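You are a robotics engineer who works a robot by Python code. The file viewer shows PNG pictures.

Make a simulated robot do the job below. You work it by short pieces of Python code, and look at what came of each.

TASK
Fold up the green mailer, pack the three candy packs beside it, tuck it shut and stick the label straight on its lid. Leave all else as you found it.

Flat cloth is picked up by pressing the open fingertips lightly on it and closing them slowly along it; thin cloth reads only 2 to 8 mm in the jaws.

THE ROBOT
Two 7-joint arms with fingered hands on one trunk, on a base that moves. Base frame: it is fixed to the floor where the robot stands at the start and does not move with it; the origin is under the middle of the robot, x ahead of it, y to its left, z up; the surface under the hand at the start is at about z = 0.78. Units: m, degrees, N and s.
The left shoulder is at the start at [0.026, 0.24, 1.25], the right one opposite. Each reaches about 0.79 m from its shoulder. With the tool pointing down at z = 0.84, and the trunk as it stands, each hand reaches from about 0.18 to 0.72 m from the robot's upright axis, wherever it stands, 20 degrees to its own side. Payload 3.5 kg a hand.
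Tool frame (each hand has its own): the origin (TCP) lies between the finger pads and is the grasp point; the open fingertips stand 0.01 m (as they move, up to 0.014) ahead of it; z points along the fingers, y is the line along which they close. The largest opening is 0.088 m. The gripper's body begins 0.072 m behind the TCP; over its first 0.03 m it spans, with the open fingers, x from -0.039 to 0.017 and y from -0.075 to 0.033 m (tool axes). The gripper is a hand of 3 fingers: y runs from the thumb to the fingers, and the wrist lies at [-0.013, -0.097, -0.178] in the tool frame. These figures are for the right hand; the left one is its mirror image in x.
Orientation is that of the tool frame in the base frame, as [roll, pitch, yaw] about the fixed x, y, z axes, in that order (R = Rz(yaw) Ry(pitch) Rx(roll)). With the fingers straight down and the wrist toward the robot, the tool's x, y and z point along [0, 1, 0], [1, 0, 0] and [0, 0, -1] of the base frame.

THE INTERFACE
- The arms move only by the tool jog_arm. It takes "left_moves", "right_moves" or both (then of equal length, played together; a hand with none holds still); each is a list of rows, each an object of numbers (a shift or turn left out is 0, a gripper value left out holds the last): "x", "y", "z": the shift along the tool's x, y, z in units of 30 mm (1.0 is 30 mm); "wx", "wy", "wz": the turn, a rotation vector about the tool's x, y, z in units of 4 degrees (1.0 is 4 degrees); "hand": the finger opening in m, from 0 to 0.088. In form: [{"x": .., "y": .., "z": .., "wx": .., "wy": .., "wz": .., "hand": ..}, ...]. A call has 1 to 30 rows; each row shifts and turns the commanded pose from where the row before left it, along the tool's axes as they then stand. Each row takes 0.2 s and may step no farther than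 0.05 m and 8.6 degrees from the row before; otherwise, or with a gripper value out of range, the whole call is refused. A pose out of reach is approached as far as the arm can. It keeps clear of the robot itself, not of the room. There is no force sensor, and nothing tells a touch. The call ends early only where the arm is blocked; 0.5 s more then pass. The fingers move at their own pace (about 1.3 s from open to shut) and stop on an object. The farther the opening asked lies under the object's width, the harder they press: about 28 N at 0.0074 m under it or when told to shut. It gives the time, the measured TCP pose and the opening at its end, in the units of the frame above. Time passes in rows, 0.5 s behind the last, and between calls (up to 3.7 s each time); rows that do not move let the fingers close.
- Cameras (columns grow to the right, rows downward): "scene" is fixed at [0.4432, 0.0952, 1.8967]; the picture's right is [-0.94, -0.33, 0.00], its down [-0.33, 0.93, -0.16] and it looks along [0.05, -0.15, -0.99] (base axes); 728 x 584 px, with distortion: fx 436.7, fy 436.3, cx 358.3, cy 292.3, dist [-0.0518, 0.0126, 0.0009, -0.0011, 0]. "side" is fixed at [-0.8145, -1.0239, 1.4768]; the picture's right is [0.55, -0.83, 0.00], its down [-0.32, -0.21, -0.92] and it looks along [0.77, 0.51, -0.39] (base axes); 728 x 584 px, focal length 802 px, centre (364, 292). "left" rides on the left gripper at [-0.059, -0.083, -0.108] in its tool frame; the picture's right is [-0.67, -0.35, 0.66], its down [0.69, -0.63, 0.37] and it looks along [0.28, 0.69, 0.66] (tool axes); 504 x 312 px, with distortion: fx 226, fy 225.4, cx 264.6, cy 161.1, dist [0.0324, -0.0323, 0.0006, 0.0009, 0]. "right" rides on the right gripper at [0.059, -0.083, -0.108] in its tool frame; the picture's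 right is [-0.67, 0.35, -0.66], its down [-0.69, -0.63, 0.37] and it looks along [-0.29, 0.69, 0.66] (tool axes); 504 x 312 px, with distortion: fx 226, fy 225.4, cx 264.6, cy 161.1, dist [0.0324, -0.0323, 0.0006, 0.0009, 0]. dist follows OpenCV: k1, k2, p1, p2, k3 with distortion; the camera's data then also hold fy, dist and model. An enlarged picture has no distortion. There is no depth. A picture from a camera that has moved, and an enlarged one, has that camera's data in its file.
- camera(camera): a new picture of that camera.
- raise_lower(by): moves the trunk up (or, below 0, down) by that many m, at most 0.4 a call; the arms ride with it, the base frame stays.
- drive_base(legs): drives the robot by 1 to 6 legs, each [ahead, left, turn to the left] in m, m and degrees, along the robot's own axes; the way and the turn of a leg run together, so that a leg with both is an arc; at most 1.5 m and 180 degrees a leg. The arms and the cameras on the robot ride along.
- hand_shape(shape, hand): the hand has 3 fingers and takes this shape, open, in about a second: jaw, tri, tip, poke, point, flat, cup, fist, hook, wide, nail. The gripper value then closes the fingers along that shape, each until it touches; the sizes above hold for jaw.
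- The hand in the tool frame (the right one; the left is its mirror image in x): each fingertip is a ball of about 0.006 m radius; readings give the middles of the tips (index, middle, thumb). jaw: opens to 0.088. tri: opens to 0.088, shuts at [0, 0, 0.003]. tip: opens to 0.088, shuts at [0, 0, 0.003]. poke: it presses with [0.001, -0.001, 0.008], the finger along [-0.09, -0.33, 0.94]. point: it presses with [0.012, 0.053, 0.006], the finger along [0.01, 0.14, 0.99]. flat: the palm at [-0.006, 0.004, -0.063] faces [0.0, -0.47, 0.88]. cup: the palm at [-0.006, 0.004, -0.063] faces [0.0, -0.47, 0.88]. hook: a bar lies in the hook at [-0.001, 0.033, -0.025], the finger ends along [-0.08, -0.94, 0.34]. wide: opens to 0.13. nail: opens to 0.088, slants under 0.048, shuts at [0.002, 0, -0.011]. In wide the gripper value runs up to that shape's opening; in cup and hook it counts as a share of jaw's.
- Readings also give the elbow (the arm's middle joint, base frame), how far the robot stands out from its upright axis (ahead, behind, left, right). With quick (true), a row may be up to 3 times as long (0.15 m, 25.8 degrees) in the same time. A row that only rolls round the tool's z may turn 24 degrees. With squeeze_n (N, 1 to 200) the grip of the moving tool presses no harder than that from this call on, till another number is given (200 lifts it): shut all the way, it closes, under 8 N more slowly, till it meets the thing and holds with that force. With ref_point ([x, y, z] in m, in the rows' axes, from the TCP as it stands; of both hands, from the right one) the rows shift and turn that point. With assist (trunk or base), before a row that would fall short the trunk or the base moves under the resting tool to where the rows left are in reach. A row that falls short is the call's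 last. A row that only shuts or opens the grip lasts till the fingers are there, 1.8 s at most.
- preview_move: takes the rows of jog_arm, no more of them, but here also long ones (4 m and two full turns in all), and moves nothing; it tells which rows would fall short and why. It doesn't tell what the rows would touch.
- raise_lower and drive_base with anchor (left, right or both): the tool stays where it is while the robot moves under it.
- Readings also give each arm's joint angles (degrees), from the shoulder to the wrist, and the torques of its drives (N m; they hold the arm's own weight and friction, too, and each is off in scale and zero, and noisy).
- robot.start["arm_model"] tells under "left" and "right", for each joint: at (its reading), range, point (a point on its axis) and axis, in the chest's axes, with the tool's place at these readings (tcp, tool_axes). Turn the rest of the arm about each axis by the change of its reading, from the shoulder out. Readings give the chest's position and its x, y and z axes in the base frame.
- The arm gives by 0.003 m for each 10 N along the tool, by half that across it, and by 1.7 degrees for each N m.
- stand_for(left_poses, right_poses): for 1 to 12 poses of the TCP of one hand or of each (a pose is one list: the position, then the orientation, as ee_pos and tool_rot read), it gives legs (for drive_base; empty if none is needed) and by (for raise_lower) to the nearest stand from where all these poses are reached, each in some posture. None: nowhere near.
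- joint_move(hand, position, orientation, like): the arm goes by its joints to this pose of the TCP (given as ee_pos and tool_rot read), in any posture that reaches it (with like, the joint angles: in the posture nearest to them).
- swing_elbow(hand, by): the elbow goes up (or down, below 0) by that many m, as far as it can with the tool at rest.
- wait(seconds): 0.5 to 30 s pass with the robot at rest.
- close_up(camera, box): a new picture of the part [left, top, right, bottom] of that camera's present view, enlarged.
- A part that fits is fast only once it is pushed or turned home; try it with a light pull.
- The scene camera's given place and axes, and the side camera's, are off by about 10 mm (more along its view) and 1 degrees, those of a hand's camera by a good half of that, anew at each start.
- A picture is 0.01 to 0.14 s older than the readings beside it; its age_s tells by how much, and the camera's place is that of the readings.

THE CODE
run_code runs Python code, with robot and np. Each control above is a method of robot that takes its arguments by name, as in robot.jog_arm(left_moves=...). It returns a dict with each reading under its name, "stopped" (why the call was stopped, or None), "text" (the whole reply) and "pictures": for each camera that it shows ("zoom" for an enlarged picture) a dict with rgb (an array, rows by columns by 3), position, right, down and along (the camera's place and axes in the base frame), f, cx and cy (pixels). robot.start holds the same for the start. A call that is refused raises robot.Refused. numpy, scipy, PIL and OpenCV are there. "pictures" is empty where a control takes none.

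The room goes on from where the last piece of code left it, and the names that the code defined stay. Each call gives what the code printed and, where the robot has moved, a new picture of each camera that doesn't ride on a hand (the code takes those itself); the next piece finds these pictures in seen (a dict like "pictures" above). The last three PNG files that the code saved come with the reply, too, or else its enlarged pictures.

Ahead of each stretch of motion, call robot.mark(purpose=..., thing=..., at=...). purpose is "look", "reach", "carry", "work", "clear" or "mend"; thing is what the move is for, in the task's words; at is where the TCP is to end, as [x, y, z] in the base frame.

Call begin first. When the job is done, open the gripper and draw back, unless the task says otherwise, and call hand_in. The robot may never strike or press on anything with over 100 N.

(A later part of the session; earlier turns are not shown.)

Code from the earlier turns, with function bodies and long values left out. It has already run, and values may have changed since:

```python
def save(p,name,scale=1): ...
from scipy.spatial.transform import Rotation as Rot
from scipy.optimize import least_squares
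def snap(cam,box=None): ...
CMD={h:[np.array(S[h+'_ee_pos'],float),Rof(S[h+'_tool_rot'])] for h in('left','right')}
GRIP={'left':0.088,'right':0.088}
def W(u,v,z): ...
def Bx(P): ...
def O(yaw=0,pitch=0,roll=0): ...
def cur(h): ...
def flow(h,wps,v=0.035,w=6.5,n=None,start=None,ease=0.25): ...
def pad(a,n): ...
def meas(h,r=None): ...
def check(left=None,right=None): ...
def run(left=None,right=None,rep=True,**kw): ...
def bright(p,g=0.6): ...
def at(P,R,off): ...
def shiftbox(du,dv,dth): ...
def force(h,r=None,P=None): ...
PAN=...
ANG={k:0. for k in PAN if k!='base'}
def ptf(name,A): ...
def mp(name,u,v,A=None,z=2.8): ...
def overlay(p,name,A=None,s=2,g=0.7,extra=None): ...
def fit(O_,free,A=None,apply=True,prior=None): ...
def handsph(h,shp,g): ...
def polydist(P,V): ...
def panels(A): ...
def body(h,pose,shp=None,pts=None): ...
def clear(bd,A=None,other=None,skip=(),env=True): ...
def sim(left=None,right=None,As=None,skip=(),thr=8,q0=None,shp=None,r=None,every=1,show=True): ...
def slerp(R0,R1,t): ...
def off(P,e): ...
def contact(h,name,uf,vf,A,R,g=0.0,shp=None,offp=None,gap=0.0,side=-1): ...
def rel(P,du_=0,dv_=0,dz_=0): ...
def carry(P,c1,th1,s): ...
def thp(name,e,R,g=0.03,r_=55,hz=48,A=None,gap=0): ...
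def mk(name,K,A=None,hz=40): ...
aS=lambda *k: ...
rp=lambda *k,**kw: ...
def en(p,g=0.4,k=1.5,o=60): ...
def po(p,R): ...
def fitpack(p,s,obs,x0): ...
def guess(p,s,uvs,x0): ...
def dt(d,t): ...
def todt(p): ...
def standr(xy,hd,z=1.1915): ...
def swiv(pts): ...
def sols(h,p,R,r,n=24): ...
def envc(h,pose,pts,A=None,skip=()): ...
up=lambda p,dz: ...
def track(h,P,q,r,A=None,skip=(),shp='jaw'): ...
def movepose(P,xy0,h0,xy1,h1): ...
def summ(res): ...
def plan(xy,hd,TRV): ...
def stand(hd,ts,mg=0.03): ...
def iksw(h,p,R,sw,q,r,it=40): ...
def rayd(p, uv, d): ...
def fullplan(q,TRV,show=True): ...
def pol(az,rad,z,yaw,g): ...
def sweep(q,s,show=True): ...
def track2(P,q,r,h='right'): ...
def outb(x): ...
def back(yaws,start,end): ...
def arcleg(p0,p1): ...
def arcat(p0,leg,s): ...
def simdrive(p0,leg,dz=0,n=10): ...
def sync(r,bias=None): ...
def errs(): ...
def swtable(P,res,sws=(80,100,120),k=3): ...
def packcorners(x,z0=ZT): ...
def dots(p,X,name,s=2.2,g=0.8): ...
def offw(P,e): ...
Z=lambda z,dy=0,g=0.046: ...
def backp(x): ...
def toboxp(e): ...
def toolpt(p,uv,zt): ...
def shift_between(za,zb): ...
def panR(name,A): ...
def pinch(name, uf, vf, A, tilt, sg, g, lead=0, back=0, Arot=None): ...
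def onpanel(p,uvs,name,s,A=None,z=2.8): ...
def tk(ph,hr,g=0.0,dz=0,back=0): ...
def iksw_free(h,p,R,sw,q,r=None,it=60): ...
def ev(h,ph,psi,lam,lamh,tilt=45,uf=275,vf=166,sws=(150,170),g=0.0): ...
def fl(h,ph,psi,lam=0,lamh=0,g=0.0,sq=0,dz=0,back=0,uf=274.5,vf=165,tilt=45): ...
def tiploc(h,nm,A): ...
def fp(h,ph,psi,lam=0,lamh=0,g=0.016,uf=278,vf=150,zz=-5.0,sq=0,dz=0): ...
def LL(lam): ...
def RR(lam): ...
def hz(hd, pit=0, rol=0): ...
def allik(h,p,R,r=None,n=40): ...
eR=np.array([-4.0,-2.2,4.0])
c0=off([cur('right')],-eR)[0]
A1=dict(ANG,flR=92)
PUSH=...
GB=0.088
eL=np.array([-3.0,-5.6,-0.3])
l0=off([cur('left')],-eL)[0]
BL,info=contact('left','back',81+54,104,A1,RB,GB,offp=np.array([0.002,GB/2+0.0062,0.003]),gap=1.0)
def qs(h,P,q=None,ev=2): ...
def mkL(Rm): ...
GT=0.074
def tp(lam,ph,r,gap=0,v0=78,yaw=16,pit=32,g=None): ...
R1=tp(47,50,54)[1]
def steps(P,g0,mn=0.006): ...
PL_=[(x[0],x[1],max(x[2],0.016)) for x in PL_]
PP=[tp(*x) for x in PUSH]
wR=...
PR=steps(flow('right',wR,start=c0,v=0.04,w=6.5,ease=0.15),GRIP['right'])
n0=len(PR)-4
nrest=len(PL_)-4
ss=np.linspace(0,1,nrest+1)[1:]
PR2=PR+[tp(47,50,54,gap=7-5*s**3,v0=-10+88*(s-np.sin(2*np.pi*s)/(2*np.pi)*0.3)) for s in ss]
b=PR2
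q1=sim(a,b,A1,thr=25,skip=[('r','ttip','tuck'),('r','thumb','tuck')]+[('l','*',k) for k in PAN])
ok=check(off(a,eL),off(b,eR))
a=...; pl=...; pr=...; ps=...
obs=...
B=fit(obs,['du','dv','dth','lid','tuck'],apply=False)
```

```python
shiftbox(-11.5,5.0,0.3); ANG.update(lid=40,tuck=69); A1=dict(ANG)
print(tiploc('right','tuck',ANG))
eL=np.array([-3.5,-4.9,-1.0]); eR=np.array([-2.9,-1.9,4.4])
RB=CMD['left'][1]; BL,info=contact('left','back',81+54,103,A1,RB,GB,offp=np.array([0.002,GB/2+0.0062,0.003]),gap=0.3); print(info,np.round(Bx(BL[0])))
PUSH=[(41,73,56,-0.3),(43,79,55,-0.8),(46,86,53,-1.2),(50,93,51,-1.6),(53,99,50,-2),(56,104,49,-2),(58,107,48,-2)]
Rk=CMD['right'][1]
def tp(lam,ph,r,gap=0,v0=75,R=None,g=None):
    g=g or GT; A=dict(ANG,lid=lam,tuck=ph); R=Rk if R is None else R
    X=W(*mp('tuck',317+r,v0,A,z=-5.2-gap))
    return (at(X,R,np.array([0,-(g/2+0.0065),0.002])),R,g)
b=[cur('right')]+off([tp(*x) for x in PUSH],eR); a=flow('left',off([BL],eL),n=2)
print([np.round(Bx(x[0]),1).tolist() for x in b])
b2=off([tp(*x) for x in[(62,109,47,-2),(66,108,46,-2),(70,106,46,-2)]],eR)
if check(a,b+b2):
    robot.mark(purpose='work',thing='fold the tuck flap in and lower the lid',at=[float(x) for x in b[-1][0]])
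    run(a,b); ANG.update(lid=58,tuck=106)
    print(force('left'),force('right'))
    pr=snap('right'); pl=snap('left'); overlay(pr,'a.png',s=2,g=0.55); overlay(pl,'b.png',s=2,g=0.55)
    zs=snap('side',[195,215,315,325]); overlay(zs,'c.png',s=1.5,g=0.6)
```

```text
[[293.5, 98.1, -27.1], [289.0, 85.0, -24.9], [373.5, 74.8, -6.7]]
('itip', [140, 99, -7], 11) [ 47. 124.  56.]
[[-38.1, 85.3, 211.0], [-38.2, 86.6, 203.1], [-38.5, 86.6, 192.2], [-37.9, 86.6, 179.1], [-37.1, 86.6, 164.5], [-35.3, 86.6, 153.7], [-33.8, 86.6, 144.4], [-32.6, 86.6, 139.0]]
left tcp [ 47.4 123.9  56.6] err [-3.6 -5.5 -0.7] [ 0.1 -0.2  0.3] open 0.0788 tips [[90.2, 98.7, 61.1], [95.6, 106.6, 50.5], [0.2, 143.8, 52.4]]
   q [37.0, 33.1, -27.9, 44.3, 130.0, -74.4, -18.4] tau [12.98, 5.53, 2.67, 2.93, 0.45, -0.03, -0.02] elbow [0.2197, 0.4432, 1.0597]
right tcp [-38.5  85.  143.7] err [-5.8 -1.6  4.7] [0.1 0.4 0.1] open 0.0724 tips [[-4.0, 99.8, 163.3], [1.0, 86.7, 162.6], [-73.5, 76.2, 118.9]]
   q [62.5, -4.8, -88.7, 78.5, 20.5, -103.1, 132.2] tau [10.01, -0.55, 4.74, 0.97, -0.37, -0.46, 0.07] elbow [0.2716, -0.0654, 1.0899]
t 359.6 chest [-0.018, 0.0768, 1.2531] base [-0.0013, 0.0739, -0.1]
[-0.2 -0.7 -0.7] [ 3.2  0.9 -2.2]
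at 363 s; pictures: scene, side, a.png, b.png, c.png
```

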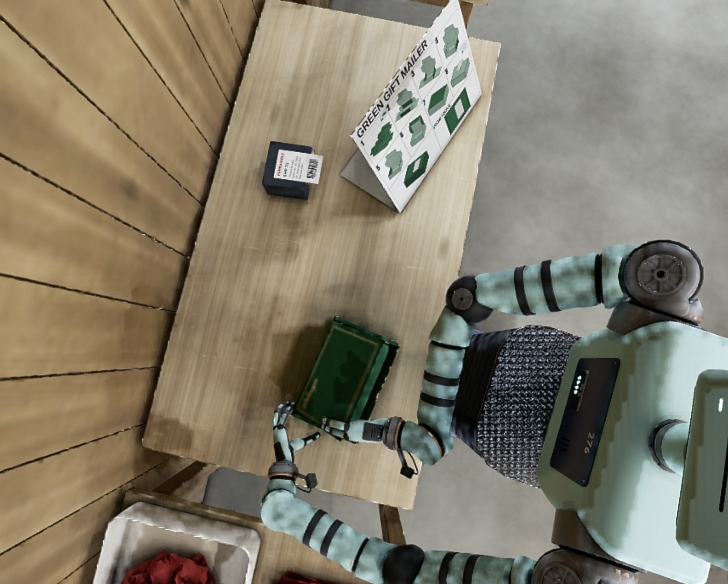

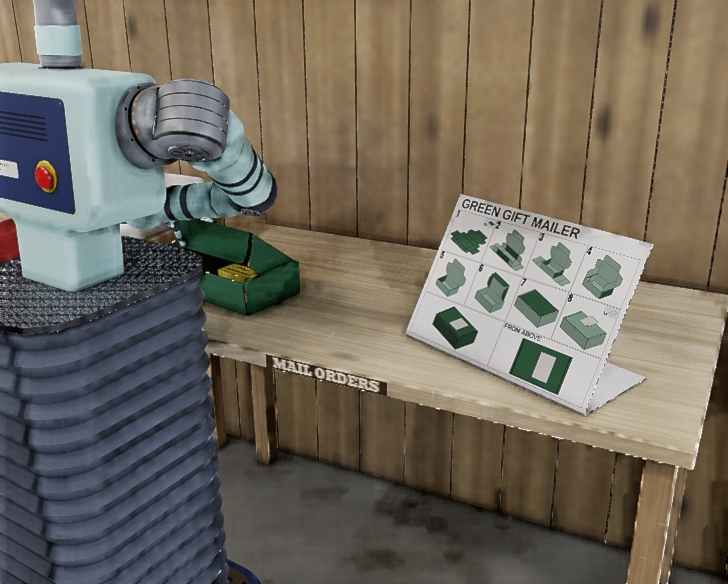

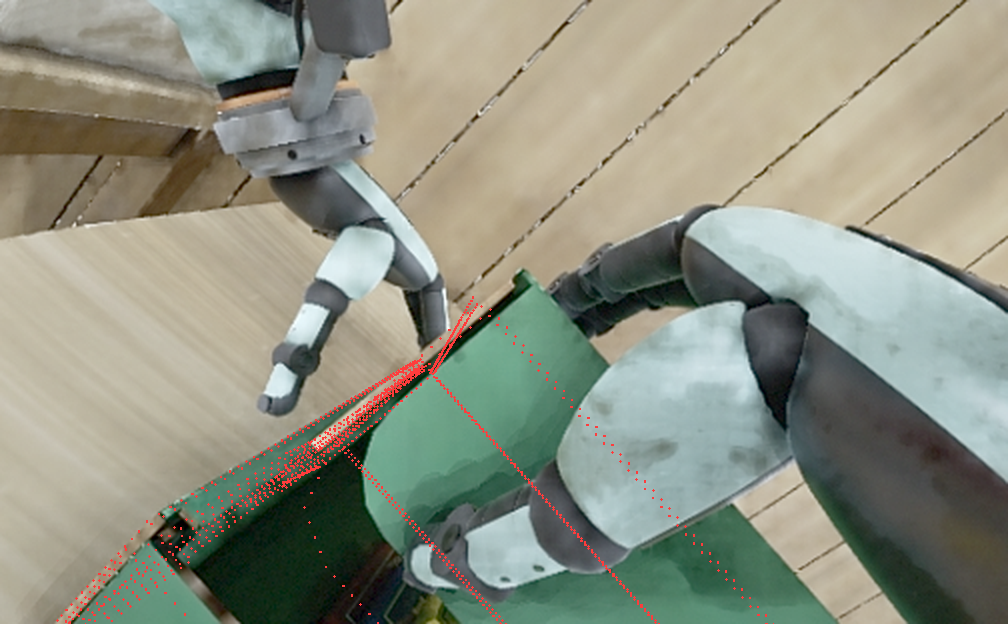

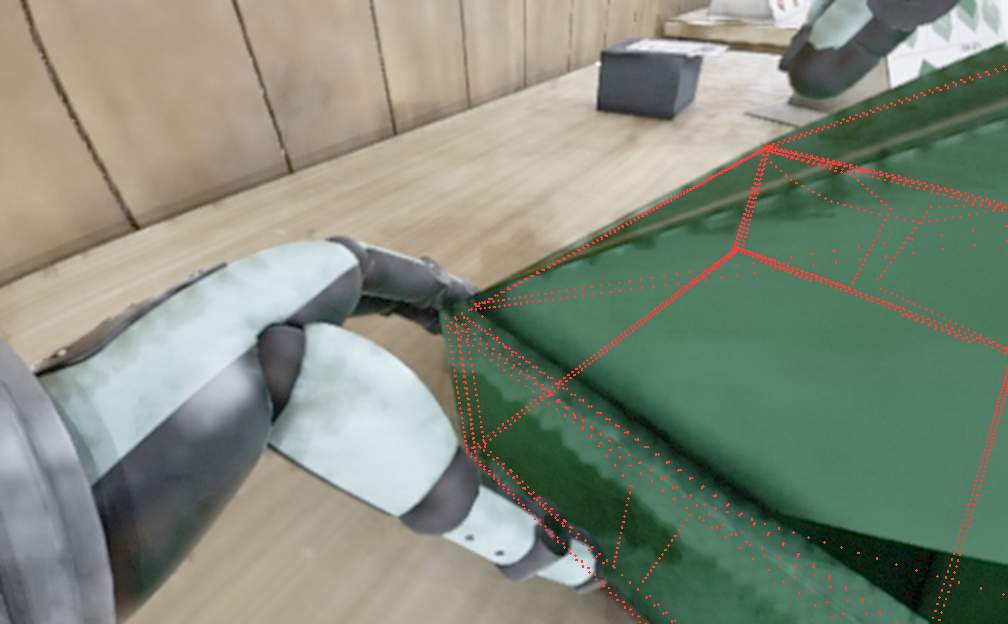

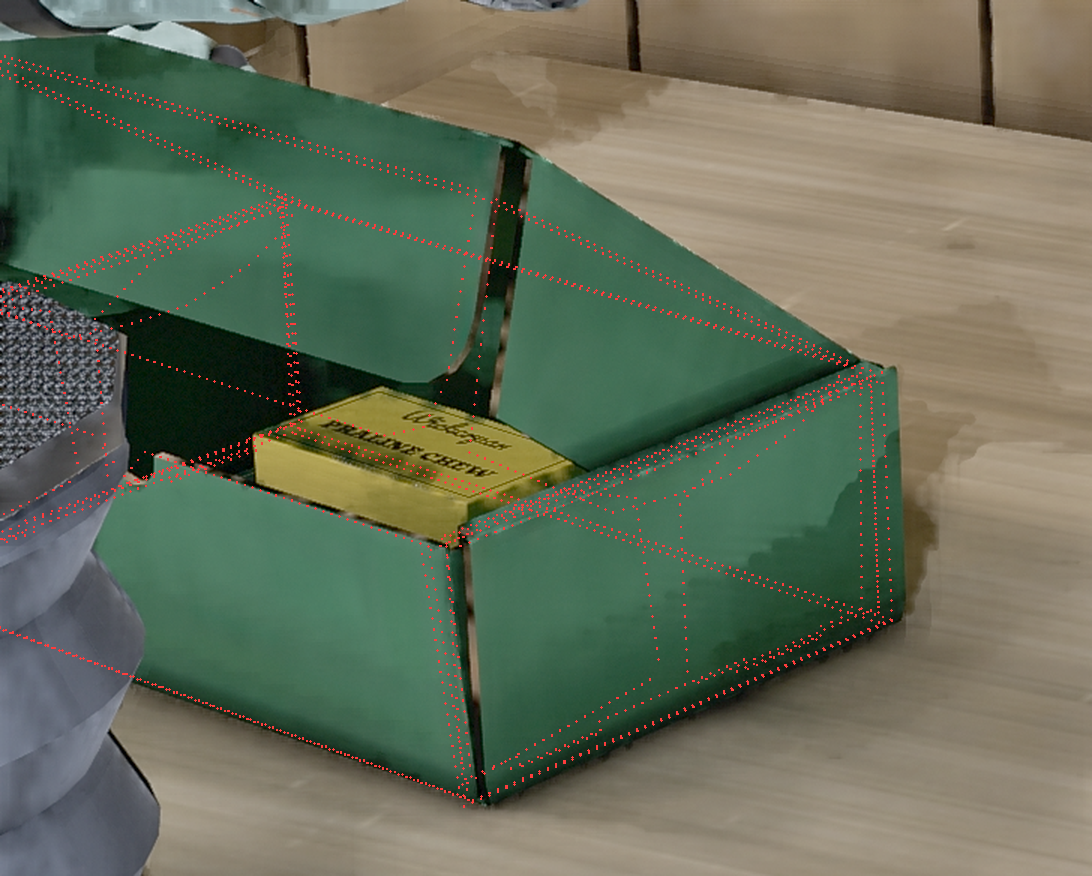

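```python
obs=[(pr,2,(523,271),('lid',317,116,0)),(pr,2,(370,432),('tuck',368,111,0)),(pr,2,(383,535),('tuck',387.5,91,0)),(pr,2,(313,446),('flL',287,180.2,1.4)),(pr,2,(150,540),('front',-157,123.7,0)),
(pl,2,(475,303),('lid',158,116,0)),(pl,2,(441,310),('outL',83,202.5,0))]
ps=snap('scene',[240,270,440,470])
B=fit(obs,['du','dv','lid','tuck'],apply=False)
overlay(pr,'a.png',B,s=2,g=0.55); overlay(zs,'b.png',B,s=1.5,g=0.55); overlay(ps,'c.png',B,s=1.5)
print(tiploc('right','tuck',B),tiploc('right','lid',B),tiploc('left','back',B))
```

```text
{'du': (5.3, 0.3), 'dv': (-2.5, 0.2), 'lid': (54.5, 0.2), 'tuck': (108.6, 1.1)} res mm [1.6, 3.6, 3.2, 4.0, 4.2, 5.2, 1.9]
[[313.7, 102.3, 40.1], [312.8, 89.3, 45.1], [377.0, 78.7, -12.8]] [[281.3, 102.3, -14.1], [276.9, 89.3, -16.5], [311.4, 78.7, 62.8]] [[140.7, 101.2, -2.0], [130.2, 109.1, -7.5], [131.2, 146.3, 87.9]]
at 365 s; pictures: a.png, b.png, c.png
```

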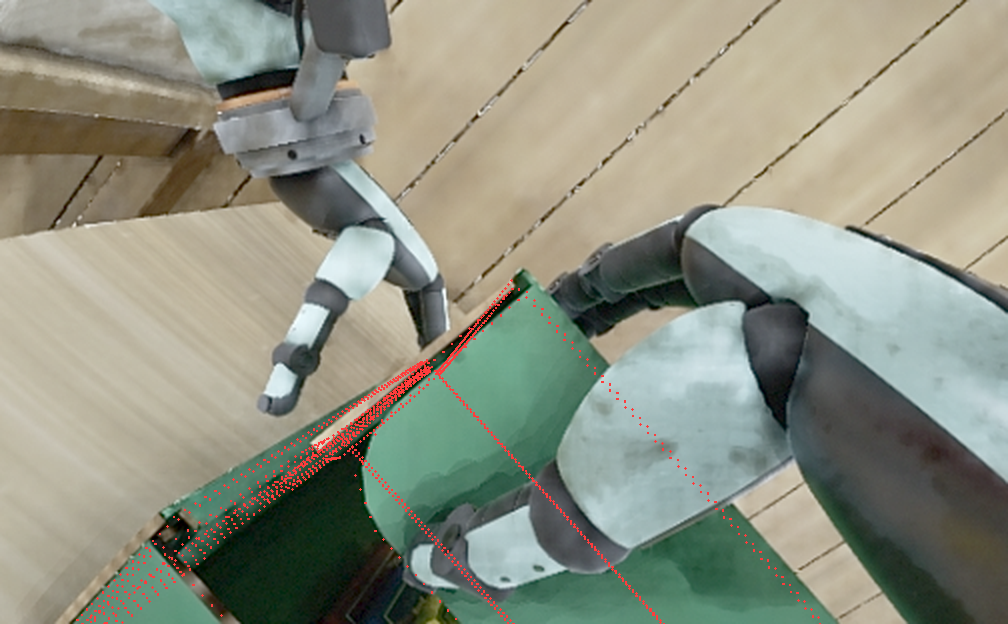

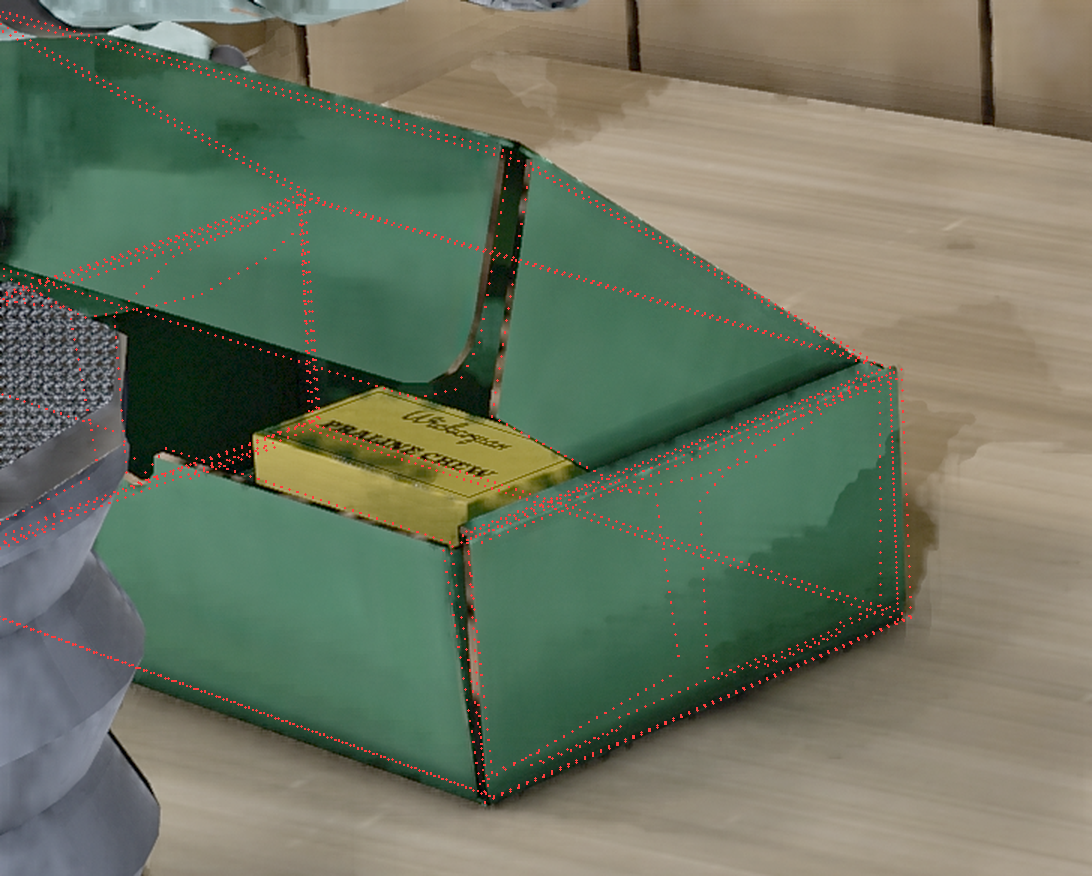

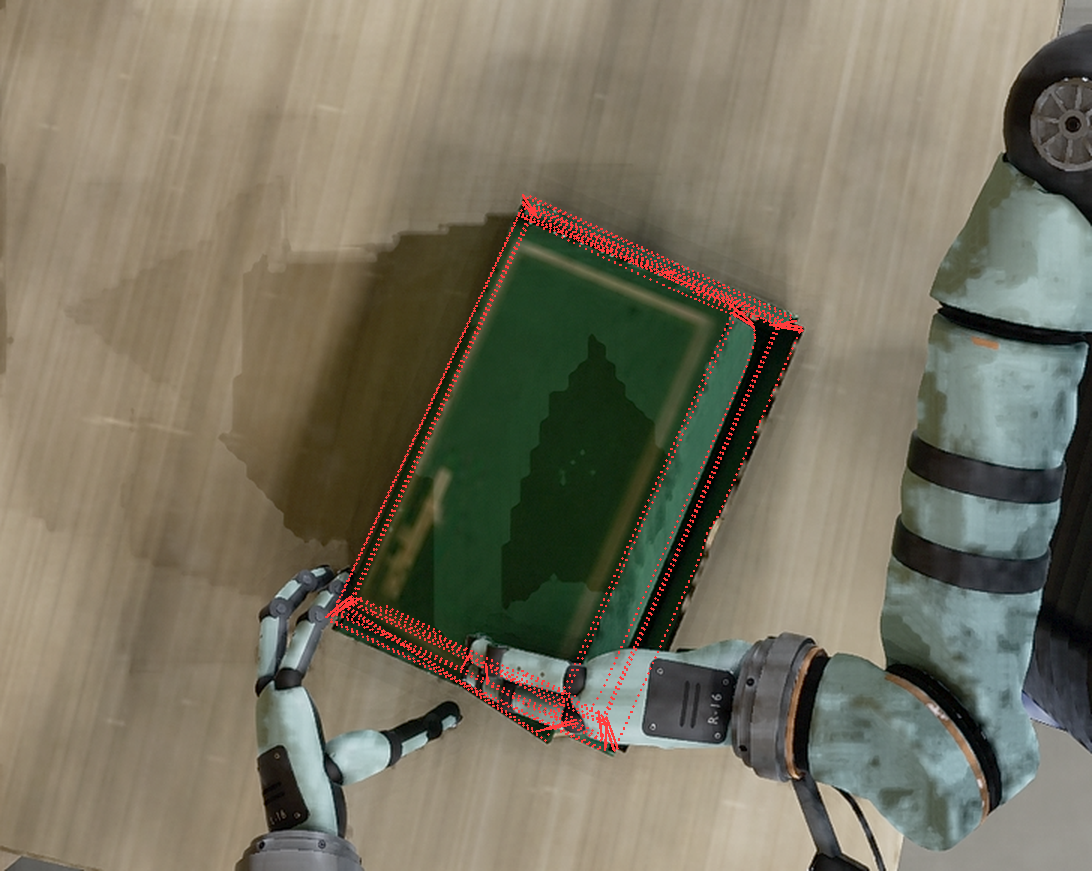

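```python
shiftbox(1.8,-0.5,0); ANG.update(lid=54.3,tuck=108); A1=dict(ANG)
def gaps(p,R,g,A):
    n,P,rs=handsph('right','jaw',g); P=p+P@R.T; V=panels(A); out=[]
    for k,names in(('tuck',('ttip','thumb')),('lid',('itip','mtip','index','middle'))):
        d=polydist(P,V[k])-rs-0.0014; d[~np.isin(n,names)]=9; i=np.argmin(d); Rp,t=ptf(k,A)
        out.append((d[i]*1000,str(n[i]),np.round(Rp.T@(Bx(P[i])-t)).astype(int).tolist()))
    return out
pm,Rm_=meas('right'); print(gaps(pm,Rm_,0.074,ANG)); print(tiploc('right','tuck',ANG))
def corner(lam,ph,g,R,gt=-0.5,gl=-0.8,v=80):
    A=dict(ANG,lid=lam,tuck=ph); p0=Bx(tp(lam,ph,48,3,R=R,g=g)[0])+[0,0,8]; x=np.array([p0[0],p0[2]])
    f=lambda x:[a[0]-b for a,b in zip(gaps(W(x[0],v,x[1]),R,g,A),(gt,gl))]
    so=least_squares(f,x,diff_step=1e-3); p=W(so.x[0],v,so.x[1])
    return (p,R,g),gaps(p,R,g,A),clear(body('right',(p,R,g)),A,None,[('*','tuck'),('*','lid')])[:2]
for lam,ph in[(55,108),(58,108),(62,108),(66,107),(70,105),(73,103)]:
    for g in(0.062,0.056):
        ps_,gp,c=corner(lam,ph,g,Rk); print(lam,ph,g,np.round(Bx(ps_[0]),1),[(a[1],a[2]) for a in gp],'thumb tip',np.round(Bx(ps_[0]+Rk@np.array([0,-(g/2+0.0065),0.002])),0),c)
```

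```text
[(np.float64(1.7329692231545646), 'ttip', [376, 76, -8]), (np.float64(9.582823248000382), 'itip', [279, 100, -16])]
[[312.6, 100.3, 43.2], [311.6, 87.2, 48.2], [376.5, 76.7, -8.9]]
55 108 0.062 [-43.8  80.  138. ] [('ttip', [376, 72, -6]), ('itip', [280, 94, -6])] thumb tip [-73.  72. 116.] [(15.6, 'itip', 'flL'), (34.6, 'ttip', 'front')]
55 108 0.056 [-44.6  80.  141.8] [('ttip', [371, 72, -6]), ('itip', [284, 93, -6])] thumb tip [-72.  72. 122.] [(16.3, 'itip', 'flL'), (40.1, 'ttip', 'front')]
58 108 0.062 [-45.2  80.  131.3] [('ttip', [375, 72, -6]), ('itip', [277, 94, -6])] thumb tip [-75.  72. 110.] [(15.6, 'itip', 'flL'), (27.9, 'ttip', 'front')]
58 108 0.056 [-46.3  80.  135.1] [('ttip', [369, 72, -6]), ('itip', [281, 93, -6])] thumb tip [-73.  72. 115.] [(16.3, 'itip', 'flL'), (33.2, 'ttip', 'front')]
62 108 0.062 [-46.7  80.  122.6] [('ttip', [372, 72, -6]), ('itip', [274, 94, -6])] thumb tip [-76.  72. 101.] [(15.6, 'itip', 'flL'), (19.4, 'ttip', 'front')]
62 108 0.056 [-48.1  80.  126.2] [('ttip', [367, 72, -6]), ('itip', [278, 93, -6])] thumb tip [-75.  72. 106.] [(16.3, 'itip', 'flL'), (24.4, 'ttip', 'front')]
66 107 0.062 [-48.5  80.  114.5] [('ttip', [370, 72, -6]), ('itip', [271, 94, -6])] thumb tip [-78.  72.  93.] [(11.6, 'ttip', 'front'), (15.6, 'itip', 'flL')]
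66 107 0.056 [-50.3  80.  118. ] [('ttip', [365, 72, -6]), ('itip', [276, 93, -6])] thumb tip [-77.  72.  98.] [(16.1, 'ttip', 'front'), (16.3, 'itip', 'flL')]
70 105 0.062 [-50.6  80.  106.9] [('ttip', [367, 72, -6]), ('itip', [270, 94, -6])] thumb tip [-80.  72.  85.] [(4.4, 'ttip', 'front'), (15.6, 'itip', 'flL')]
70 105 0.056 [-52.6  80.  110.1] [('ttip', [362, 72, -6]), ('itip', [274, 93, -6])] thumb tip [-80.  72.  90.] [(8.2, 'ttip', 'front'), (16.3, 'itip', 'flL')]
73 103 0.062 [-52.3  80.  101.2] [('ttip', [364, 72, -6]), ('itip', [269, 94, -6])] thumb tip [-82.  72.  80.] [(0.0, 'ttip', 'front'), (15.6, 'itip', 'flL')]
73 103 0.056 [-54.4  80.  104.2] [('ttip', [360, 72, -6]), ('itip', [274, 93, -6])] thumb tip [-82.  72.  84.] [(2.7, 'ttip', 'front'), (16.3, 'itip', 'flL')]
at 365 s; pictures: none, as the robot has not moved
```

```python
eR=np.array([-5.0,-1.7,5.0])
b=off([corner(l,p_,0.056,Rk,v=84)[0] for l,p_ in[(55,108),(56,108),(58.5,108),(62,108),(65,107.5),(68,106),(70,105)]],eR)
print([np.round(Bx(x[0]),1).tolist() for x in [cur('right')]+b])
if check(None,b):
    robot.mark(purpose='work',thing='tuck the mailer lid inside the front wall',at=[float(x) for x in b[-1][0]])
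    run(None,b); ANG.update(lid=70,tuck=105)
    print(force('left'),force('right'))
    pr=snap('right'); overlay(pr,'a.png',s=2,g=0.55)
    zs=snap('side',[195,215,315,325]); save(bright(zs,0.6),'b.png',1.5)
    ps=snap('scene',[240,270,440,470]); overlay(ps,'c.png',s=1.5)
```

```text
[[-34.4, 87.1, 139.0], [-39.6, 85.7, 136.8], [-40.2, 85.7, 134.5], [-41.6, 85.7, 128.9], [-43.1, 85.7, 121.2], [-44.6, 85.7, 114.9], [-46.5, 85.7, 109.0], [-47.6, 85.7, 105.1]]
right tcp [-52.9  83.6 110.7] err [-5.3 -2.1  5.6] [ 0.2  0.  -0. ] open 0.0682 tips [[-23.2, 97.2, 126.9], [-19.8, 84.2, 126.6], [-85.1, 74.8, 86.1]]
   q [59.9, -6.8, -93.1, 74.3, 17.4, -101.7, 135.9] tau [8.41, -0.87, 3.96, 0.45, 0.13, -0.22, 0.05] elbow [0.2571, -0.0565, 1.0774]
t 368.7 chest [-0.0178, 0.0766, 1.2527] base [-0.0013, 0.0739, -0.1]
[-2.7 -0.5 -1.6] [ 3.1  0.8 -5. ]
at 372 s; pictures: scene, side, a.png, b.png, c.png
```

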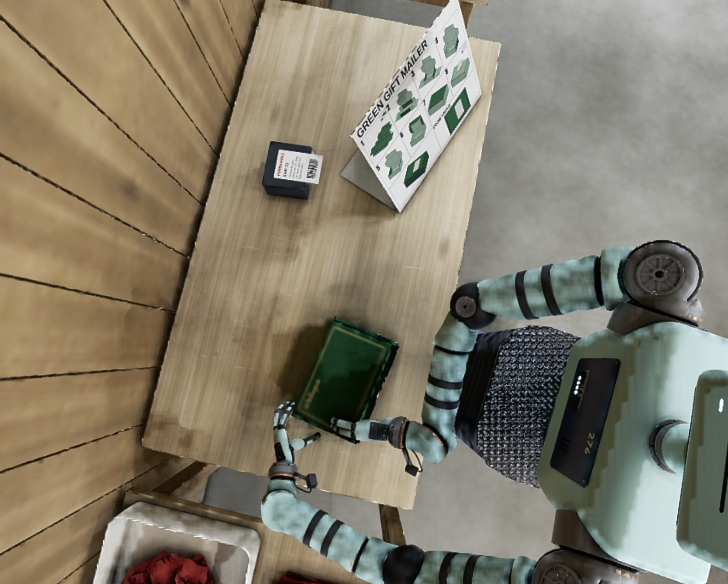

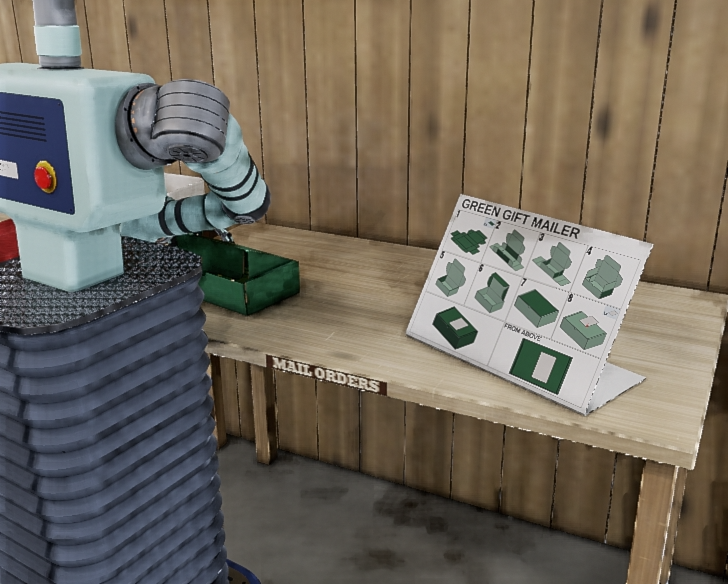

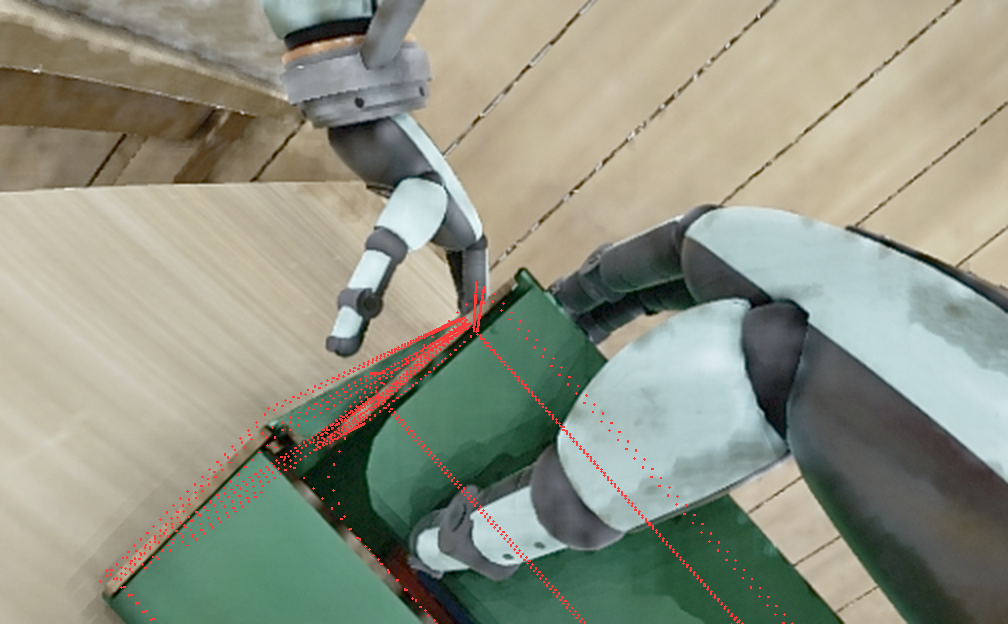

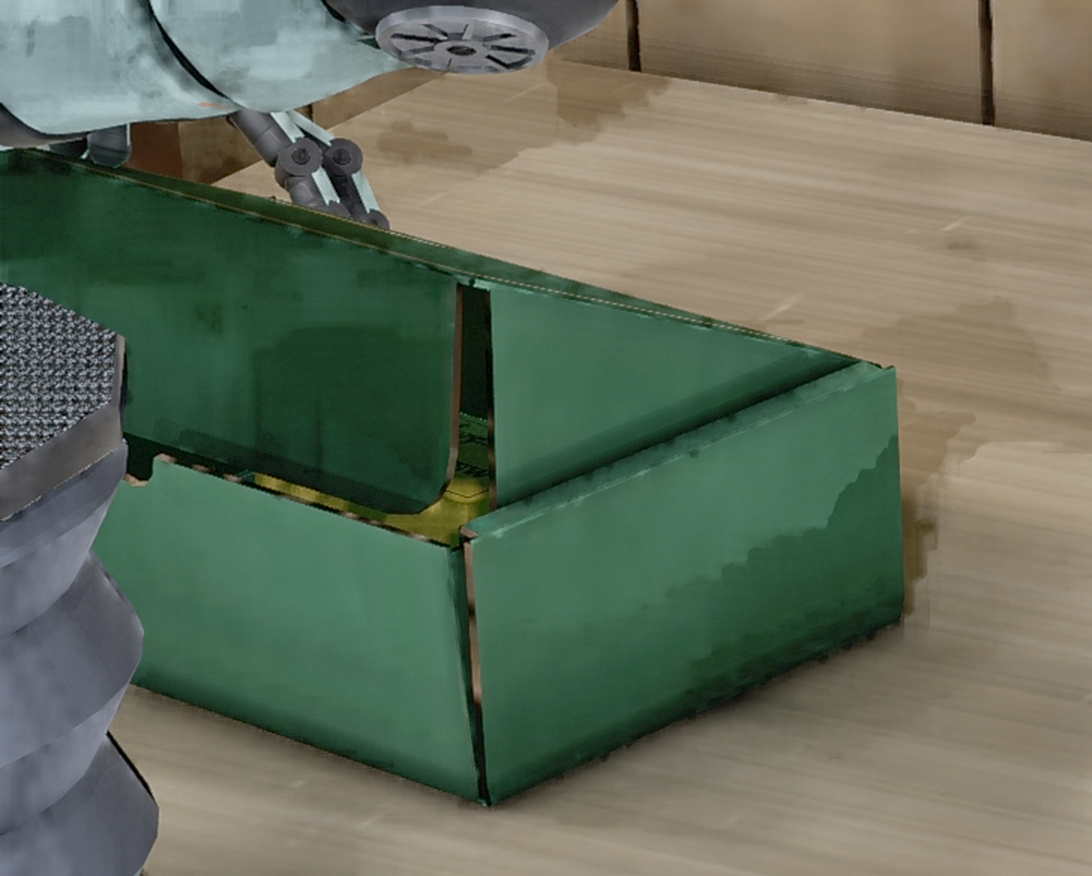

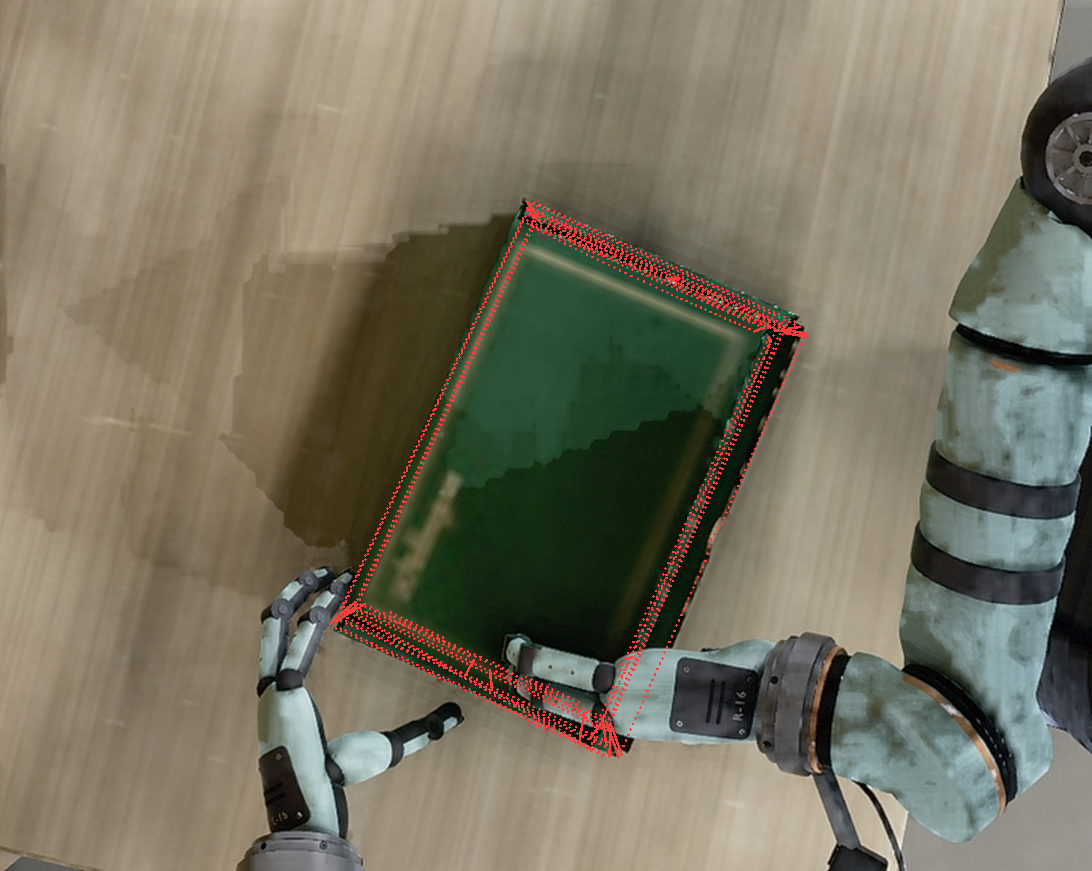

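```python
obs=[(pr,2,(523,270),('lid',317,116,0)),(pr,2,(374,441),('tuck',368,111,0)),(pr,2,(385,533),('tuck',387.5,91,0)),(pr,2,(261,452),('front',-157,123.7,0)),(pr,2,(104,596),('front',-81,123.7,0))]
B=fit(obs,['du','dv','lid','tuck'],apply=False)
obs=[(zs,1.5,(456,284),('tuck',318,-111,0)),(zs,1.5,(413,512),('tuck',387.5,-91,0)),(zs,1.5,(463,547),('front',-157,-123.7,0)),(zs,1.5,(895,367),('outR',83,-202.5,0)),(zs,1.5,(487,804),('base',-82,-128,0))]
B2=fit(obs,['du','dv','lid','tuck'],apply=False,prior={'du':0.3,'dv':0.3})
overlay(zs,'b.png',B2,s=1.5,g=0.55)
for Bq in(B,B2): print('tip',np.round(mp('tuck',387.5,0,{**Bq,'du':0,'dv':0},z=1.4),1))
pm,Rm_=meas('right'); print(gaps(pm,Rm_,0.068,dict(ANG,lid=B2['lid'],tuck=B2['tuck'])))
```

```text
{'du': (-2.1, 0.3), 'dv': (-5.0, 0.2), 'lid': (67.4, 0.2), 'tuck': (107.5, 0.9)} res mm [1.2, 4.1, 2.8, 1.7, 4.4]
{'du': (4.5, 0.6), 'dv': (-0.3, 0.6), 'lid': (67.2, 0.2), 'tuck': (110.2, 0.7)} res mm [1.0, 0.8, 6.2, 3.3, 1.5]
tip [-71.8   0.   70.4]
tip [-68.6   0.   70.7]
[(np.float64(8.962245564200474), 'ttip', [372, 75, -15]), (np.float64(-1.2783542420858856), 'itip', [272, 98, -5])]
at 372 s; pictures: b.png
```

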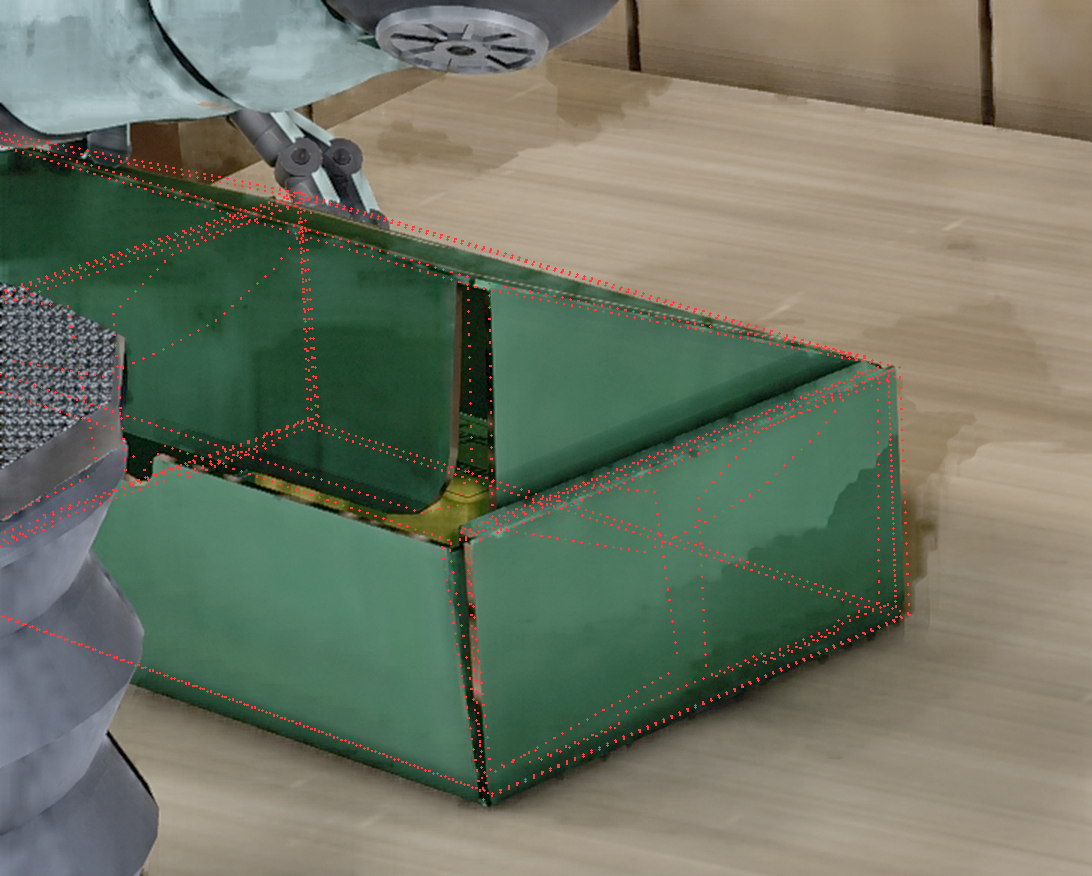

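```python
shiftbox(1.0,-1.0,0); ANG.update(lid=67.3,tuck=107)
print(np.round(Bx(meas('right')[0]),1))
def lidp(lam,ph,u,pit,g,gl=-1.2,v=84,yaw=None,vb=True):
    R=O(15.7 if yaw is None else yaw,pit); A=dict(ANG,lid=lam,tuck=ph); z=140
    for _ in range(30):
        d=gaps(W(u,v,z),R,g,A)[1][0]-gl; z-=d*0.9
        if abs(d)<0.02: break
    p=W(u,v,z); gp=gaps(p,R,g,A)
    if vb: print(lam,np.round([u,z],1),'tuck gap %.1f'%gp[0][0],gp[0][1],gp[1][1:],'thumb',np.round(Bx(p+R@np.array([0,-(g/2+0.0065),0.002]))),clear(body('right',(p,R,g)),A,None,[('*','tuck'),('itip','lid'),('mtip','lid'),('index','lid'),('middle','lid'),('itip','flL')])[:2])
    return (p,R,g)
print(np.round(np.degrees(Rot.from_matrix(Rk@O(15.7,32).T).as_rotvec()),1))
S1=[lidp(67.3,107,-53.9,32,0.068),lidp(69.5,105,-55,28,0.068),lidp(72,102,-57,23.5,0.068),lidp(74.5,99,-59.5,19.5,0.068)]
S2=[lidp(76.5,96.5,-61,17,0.08),lidp(79,95.6,-62,15,0.088),lidp(83,93.5,-62,14,0.088),lidp(87,91.5,-62,13,0.088),lidp(90,90,-62,12,0.088),lidp(92,89,-62,12,0.088)]
```

```text
[-53.9  84.6 110.7]
[-0.  0.  0.]
67.3 [-53.9 111. ] tuck gap 6.9 ttip ('itip', [273, 98, -5]) thumb [-86.  75.  88.] [(3.5, 'ttip', 'front'), (14.1, 'index', 'flL')]
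69.5 [-55.  108.7] tuck gap 8.0 ttip ('itip', [271, 99, -5]) thumb [-89.  75.  88.] [(3.1, 'ttip', 'front'), (14.0, 'index', 'flL')]
72 [-57.  106.7] tuck gap 9.5 ttip ('itip', [270, 99, -5]) thumb [-92.  74.  89.] [(4.1, 'ttip', 'front'), (14.0, 'index', 'flL')]
74.5 [-59.5 104.7] tuck gap 11.5 ttip ('itip', [270, 99, -5]) thumb [-96.  74.  89.] [(5.8, 'ttip', 'front'), (13.9, 'index', 'flL')]
76.5 [-61.   99.5] tuck gap 17.4 ttip ('itip', [264, 101, -5]) thumb [-103.   72.   84.] [(7.7, 'ttip', 'front'), (12.7, 'index', 'flL')]
79 [-62.   94.7] tuck gap 22.3 ttip ('itip', [260, 102, -5]) thumb [-108.   71.   80.] [(11.4, 'ttip', 'front'), (12.0, 'index', 'flL')]
83 [-62.   88.3] tuck gap 21.8 thumb ('itip', [258, 102, -5]) thumb [-109.   71.   74.] [(11.6, 'ttip', 'front'), (12.0, 'index', 'flL')]
87 [-62.   82.2] tuck gap 21.0 thumb ('mtip', [252, 89, -5]) thumb [-109.   71.   69.] [(11.4, 'thumb', 'front'), (12.1, 'index', 'flL')]
90 [-62.   78.1] tuck gap 21.2 thumb ('mtip', [252, 89, -5]) thumb [-109.   71.   66.] [(11.3, 'thumb', 'front'), (11.7, 'itip', 'inL')]
92 [-62.   74.9] tuck gap 21.8 thumb ('mtip', [251, 89, -5]) thumb [-109.   71.   62.] [(10.1, 'thumb', 'front'), (10.5, 'itip', 'inL')]
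at 372 s; pictures: none, as the robot has not moved
```

```python
eR=np.array([-4.8,-2.0,5.5])
b=off(S1[1:]+S2[:-1]+[lidp(91.5,89,-62,12,0.088,gl=-2.2)],eR)
b=[(x[0],x[1],0.056 if x[2]<0.07 else 0.088) for x in b]
if check(None,b):
    robot.mark(purpose='work',thing='press the mailer lid shut',at=[float(x) for x in b[-1][0]])
    run(None,b); ANG.update(lid=91,tuck=89)
    print(force('left'),force('right'))
    pr=snap('right'); save(bright(pr,0.6),'a.png',2)
    zs=snap('side',[195,215,315,325]); save(bright(zs,0.6),'b.png',1.5)
    pl=snap('left'); save(bright(pl,0.6),'c.png',2)
```

```text
91.5 [-62.   74.7] tuck gap 21.4 thumb ('mtip', [251, 89, -4]) thumb [-109.   71.   62.] [(10.1, 'thumb', 'front'), (10.4, 'itip', 'inL')]
right tcp [-60.   83.   74.5] err [-2.8 -3.   5.3] [ 0.1 -0.4  0.2] open 0.083 tips [[-13.3, 101.7, 84.5], [-5.2, 89.1, 84.3], [-108.0, 69.3, 62.4]]
   q [61.3, -7.1, -87.4, 69.9, 33.1, -91.3, 122.7] tau [9.08, -1.58, 3.85, 1.27, 0.34, -0.06, 0.1] elbow [0.2607, -0.0583, 1.0874]
t 376.4 chest [-0.0153, 0.0761, 1.2524] base [-0.0013, 0.0739, -0.1]
[-1.4 -0.7 -0.8] [ 0.6  0.7 -5. ]
at 379 s; pictures: scene, side, a.png, b.png, c.png
```

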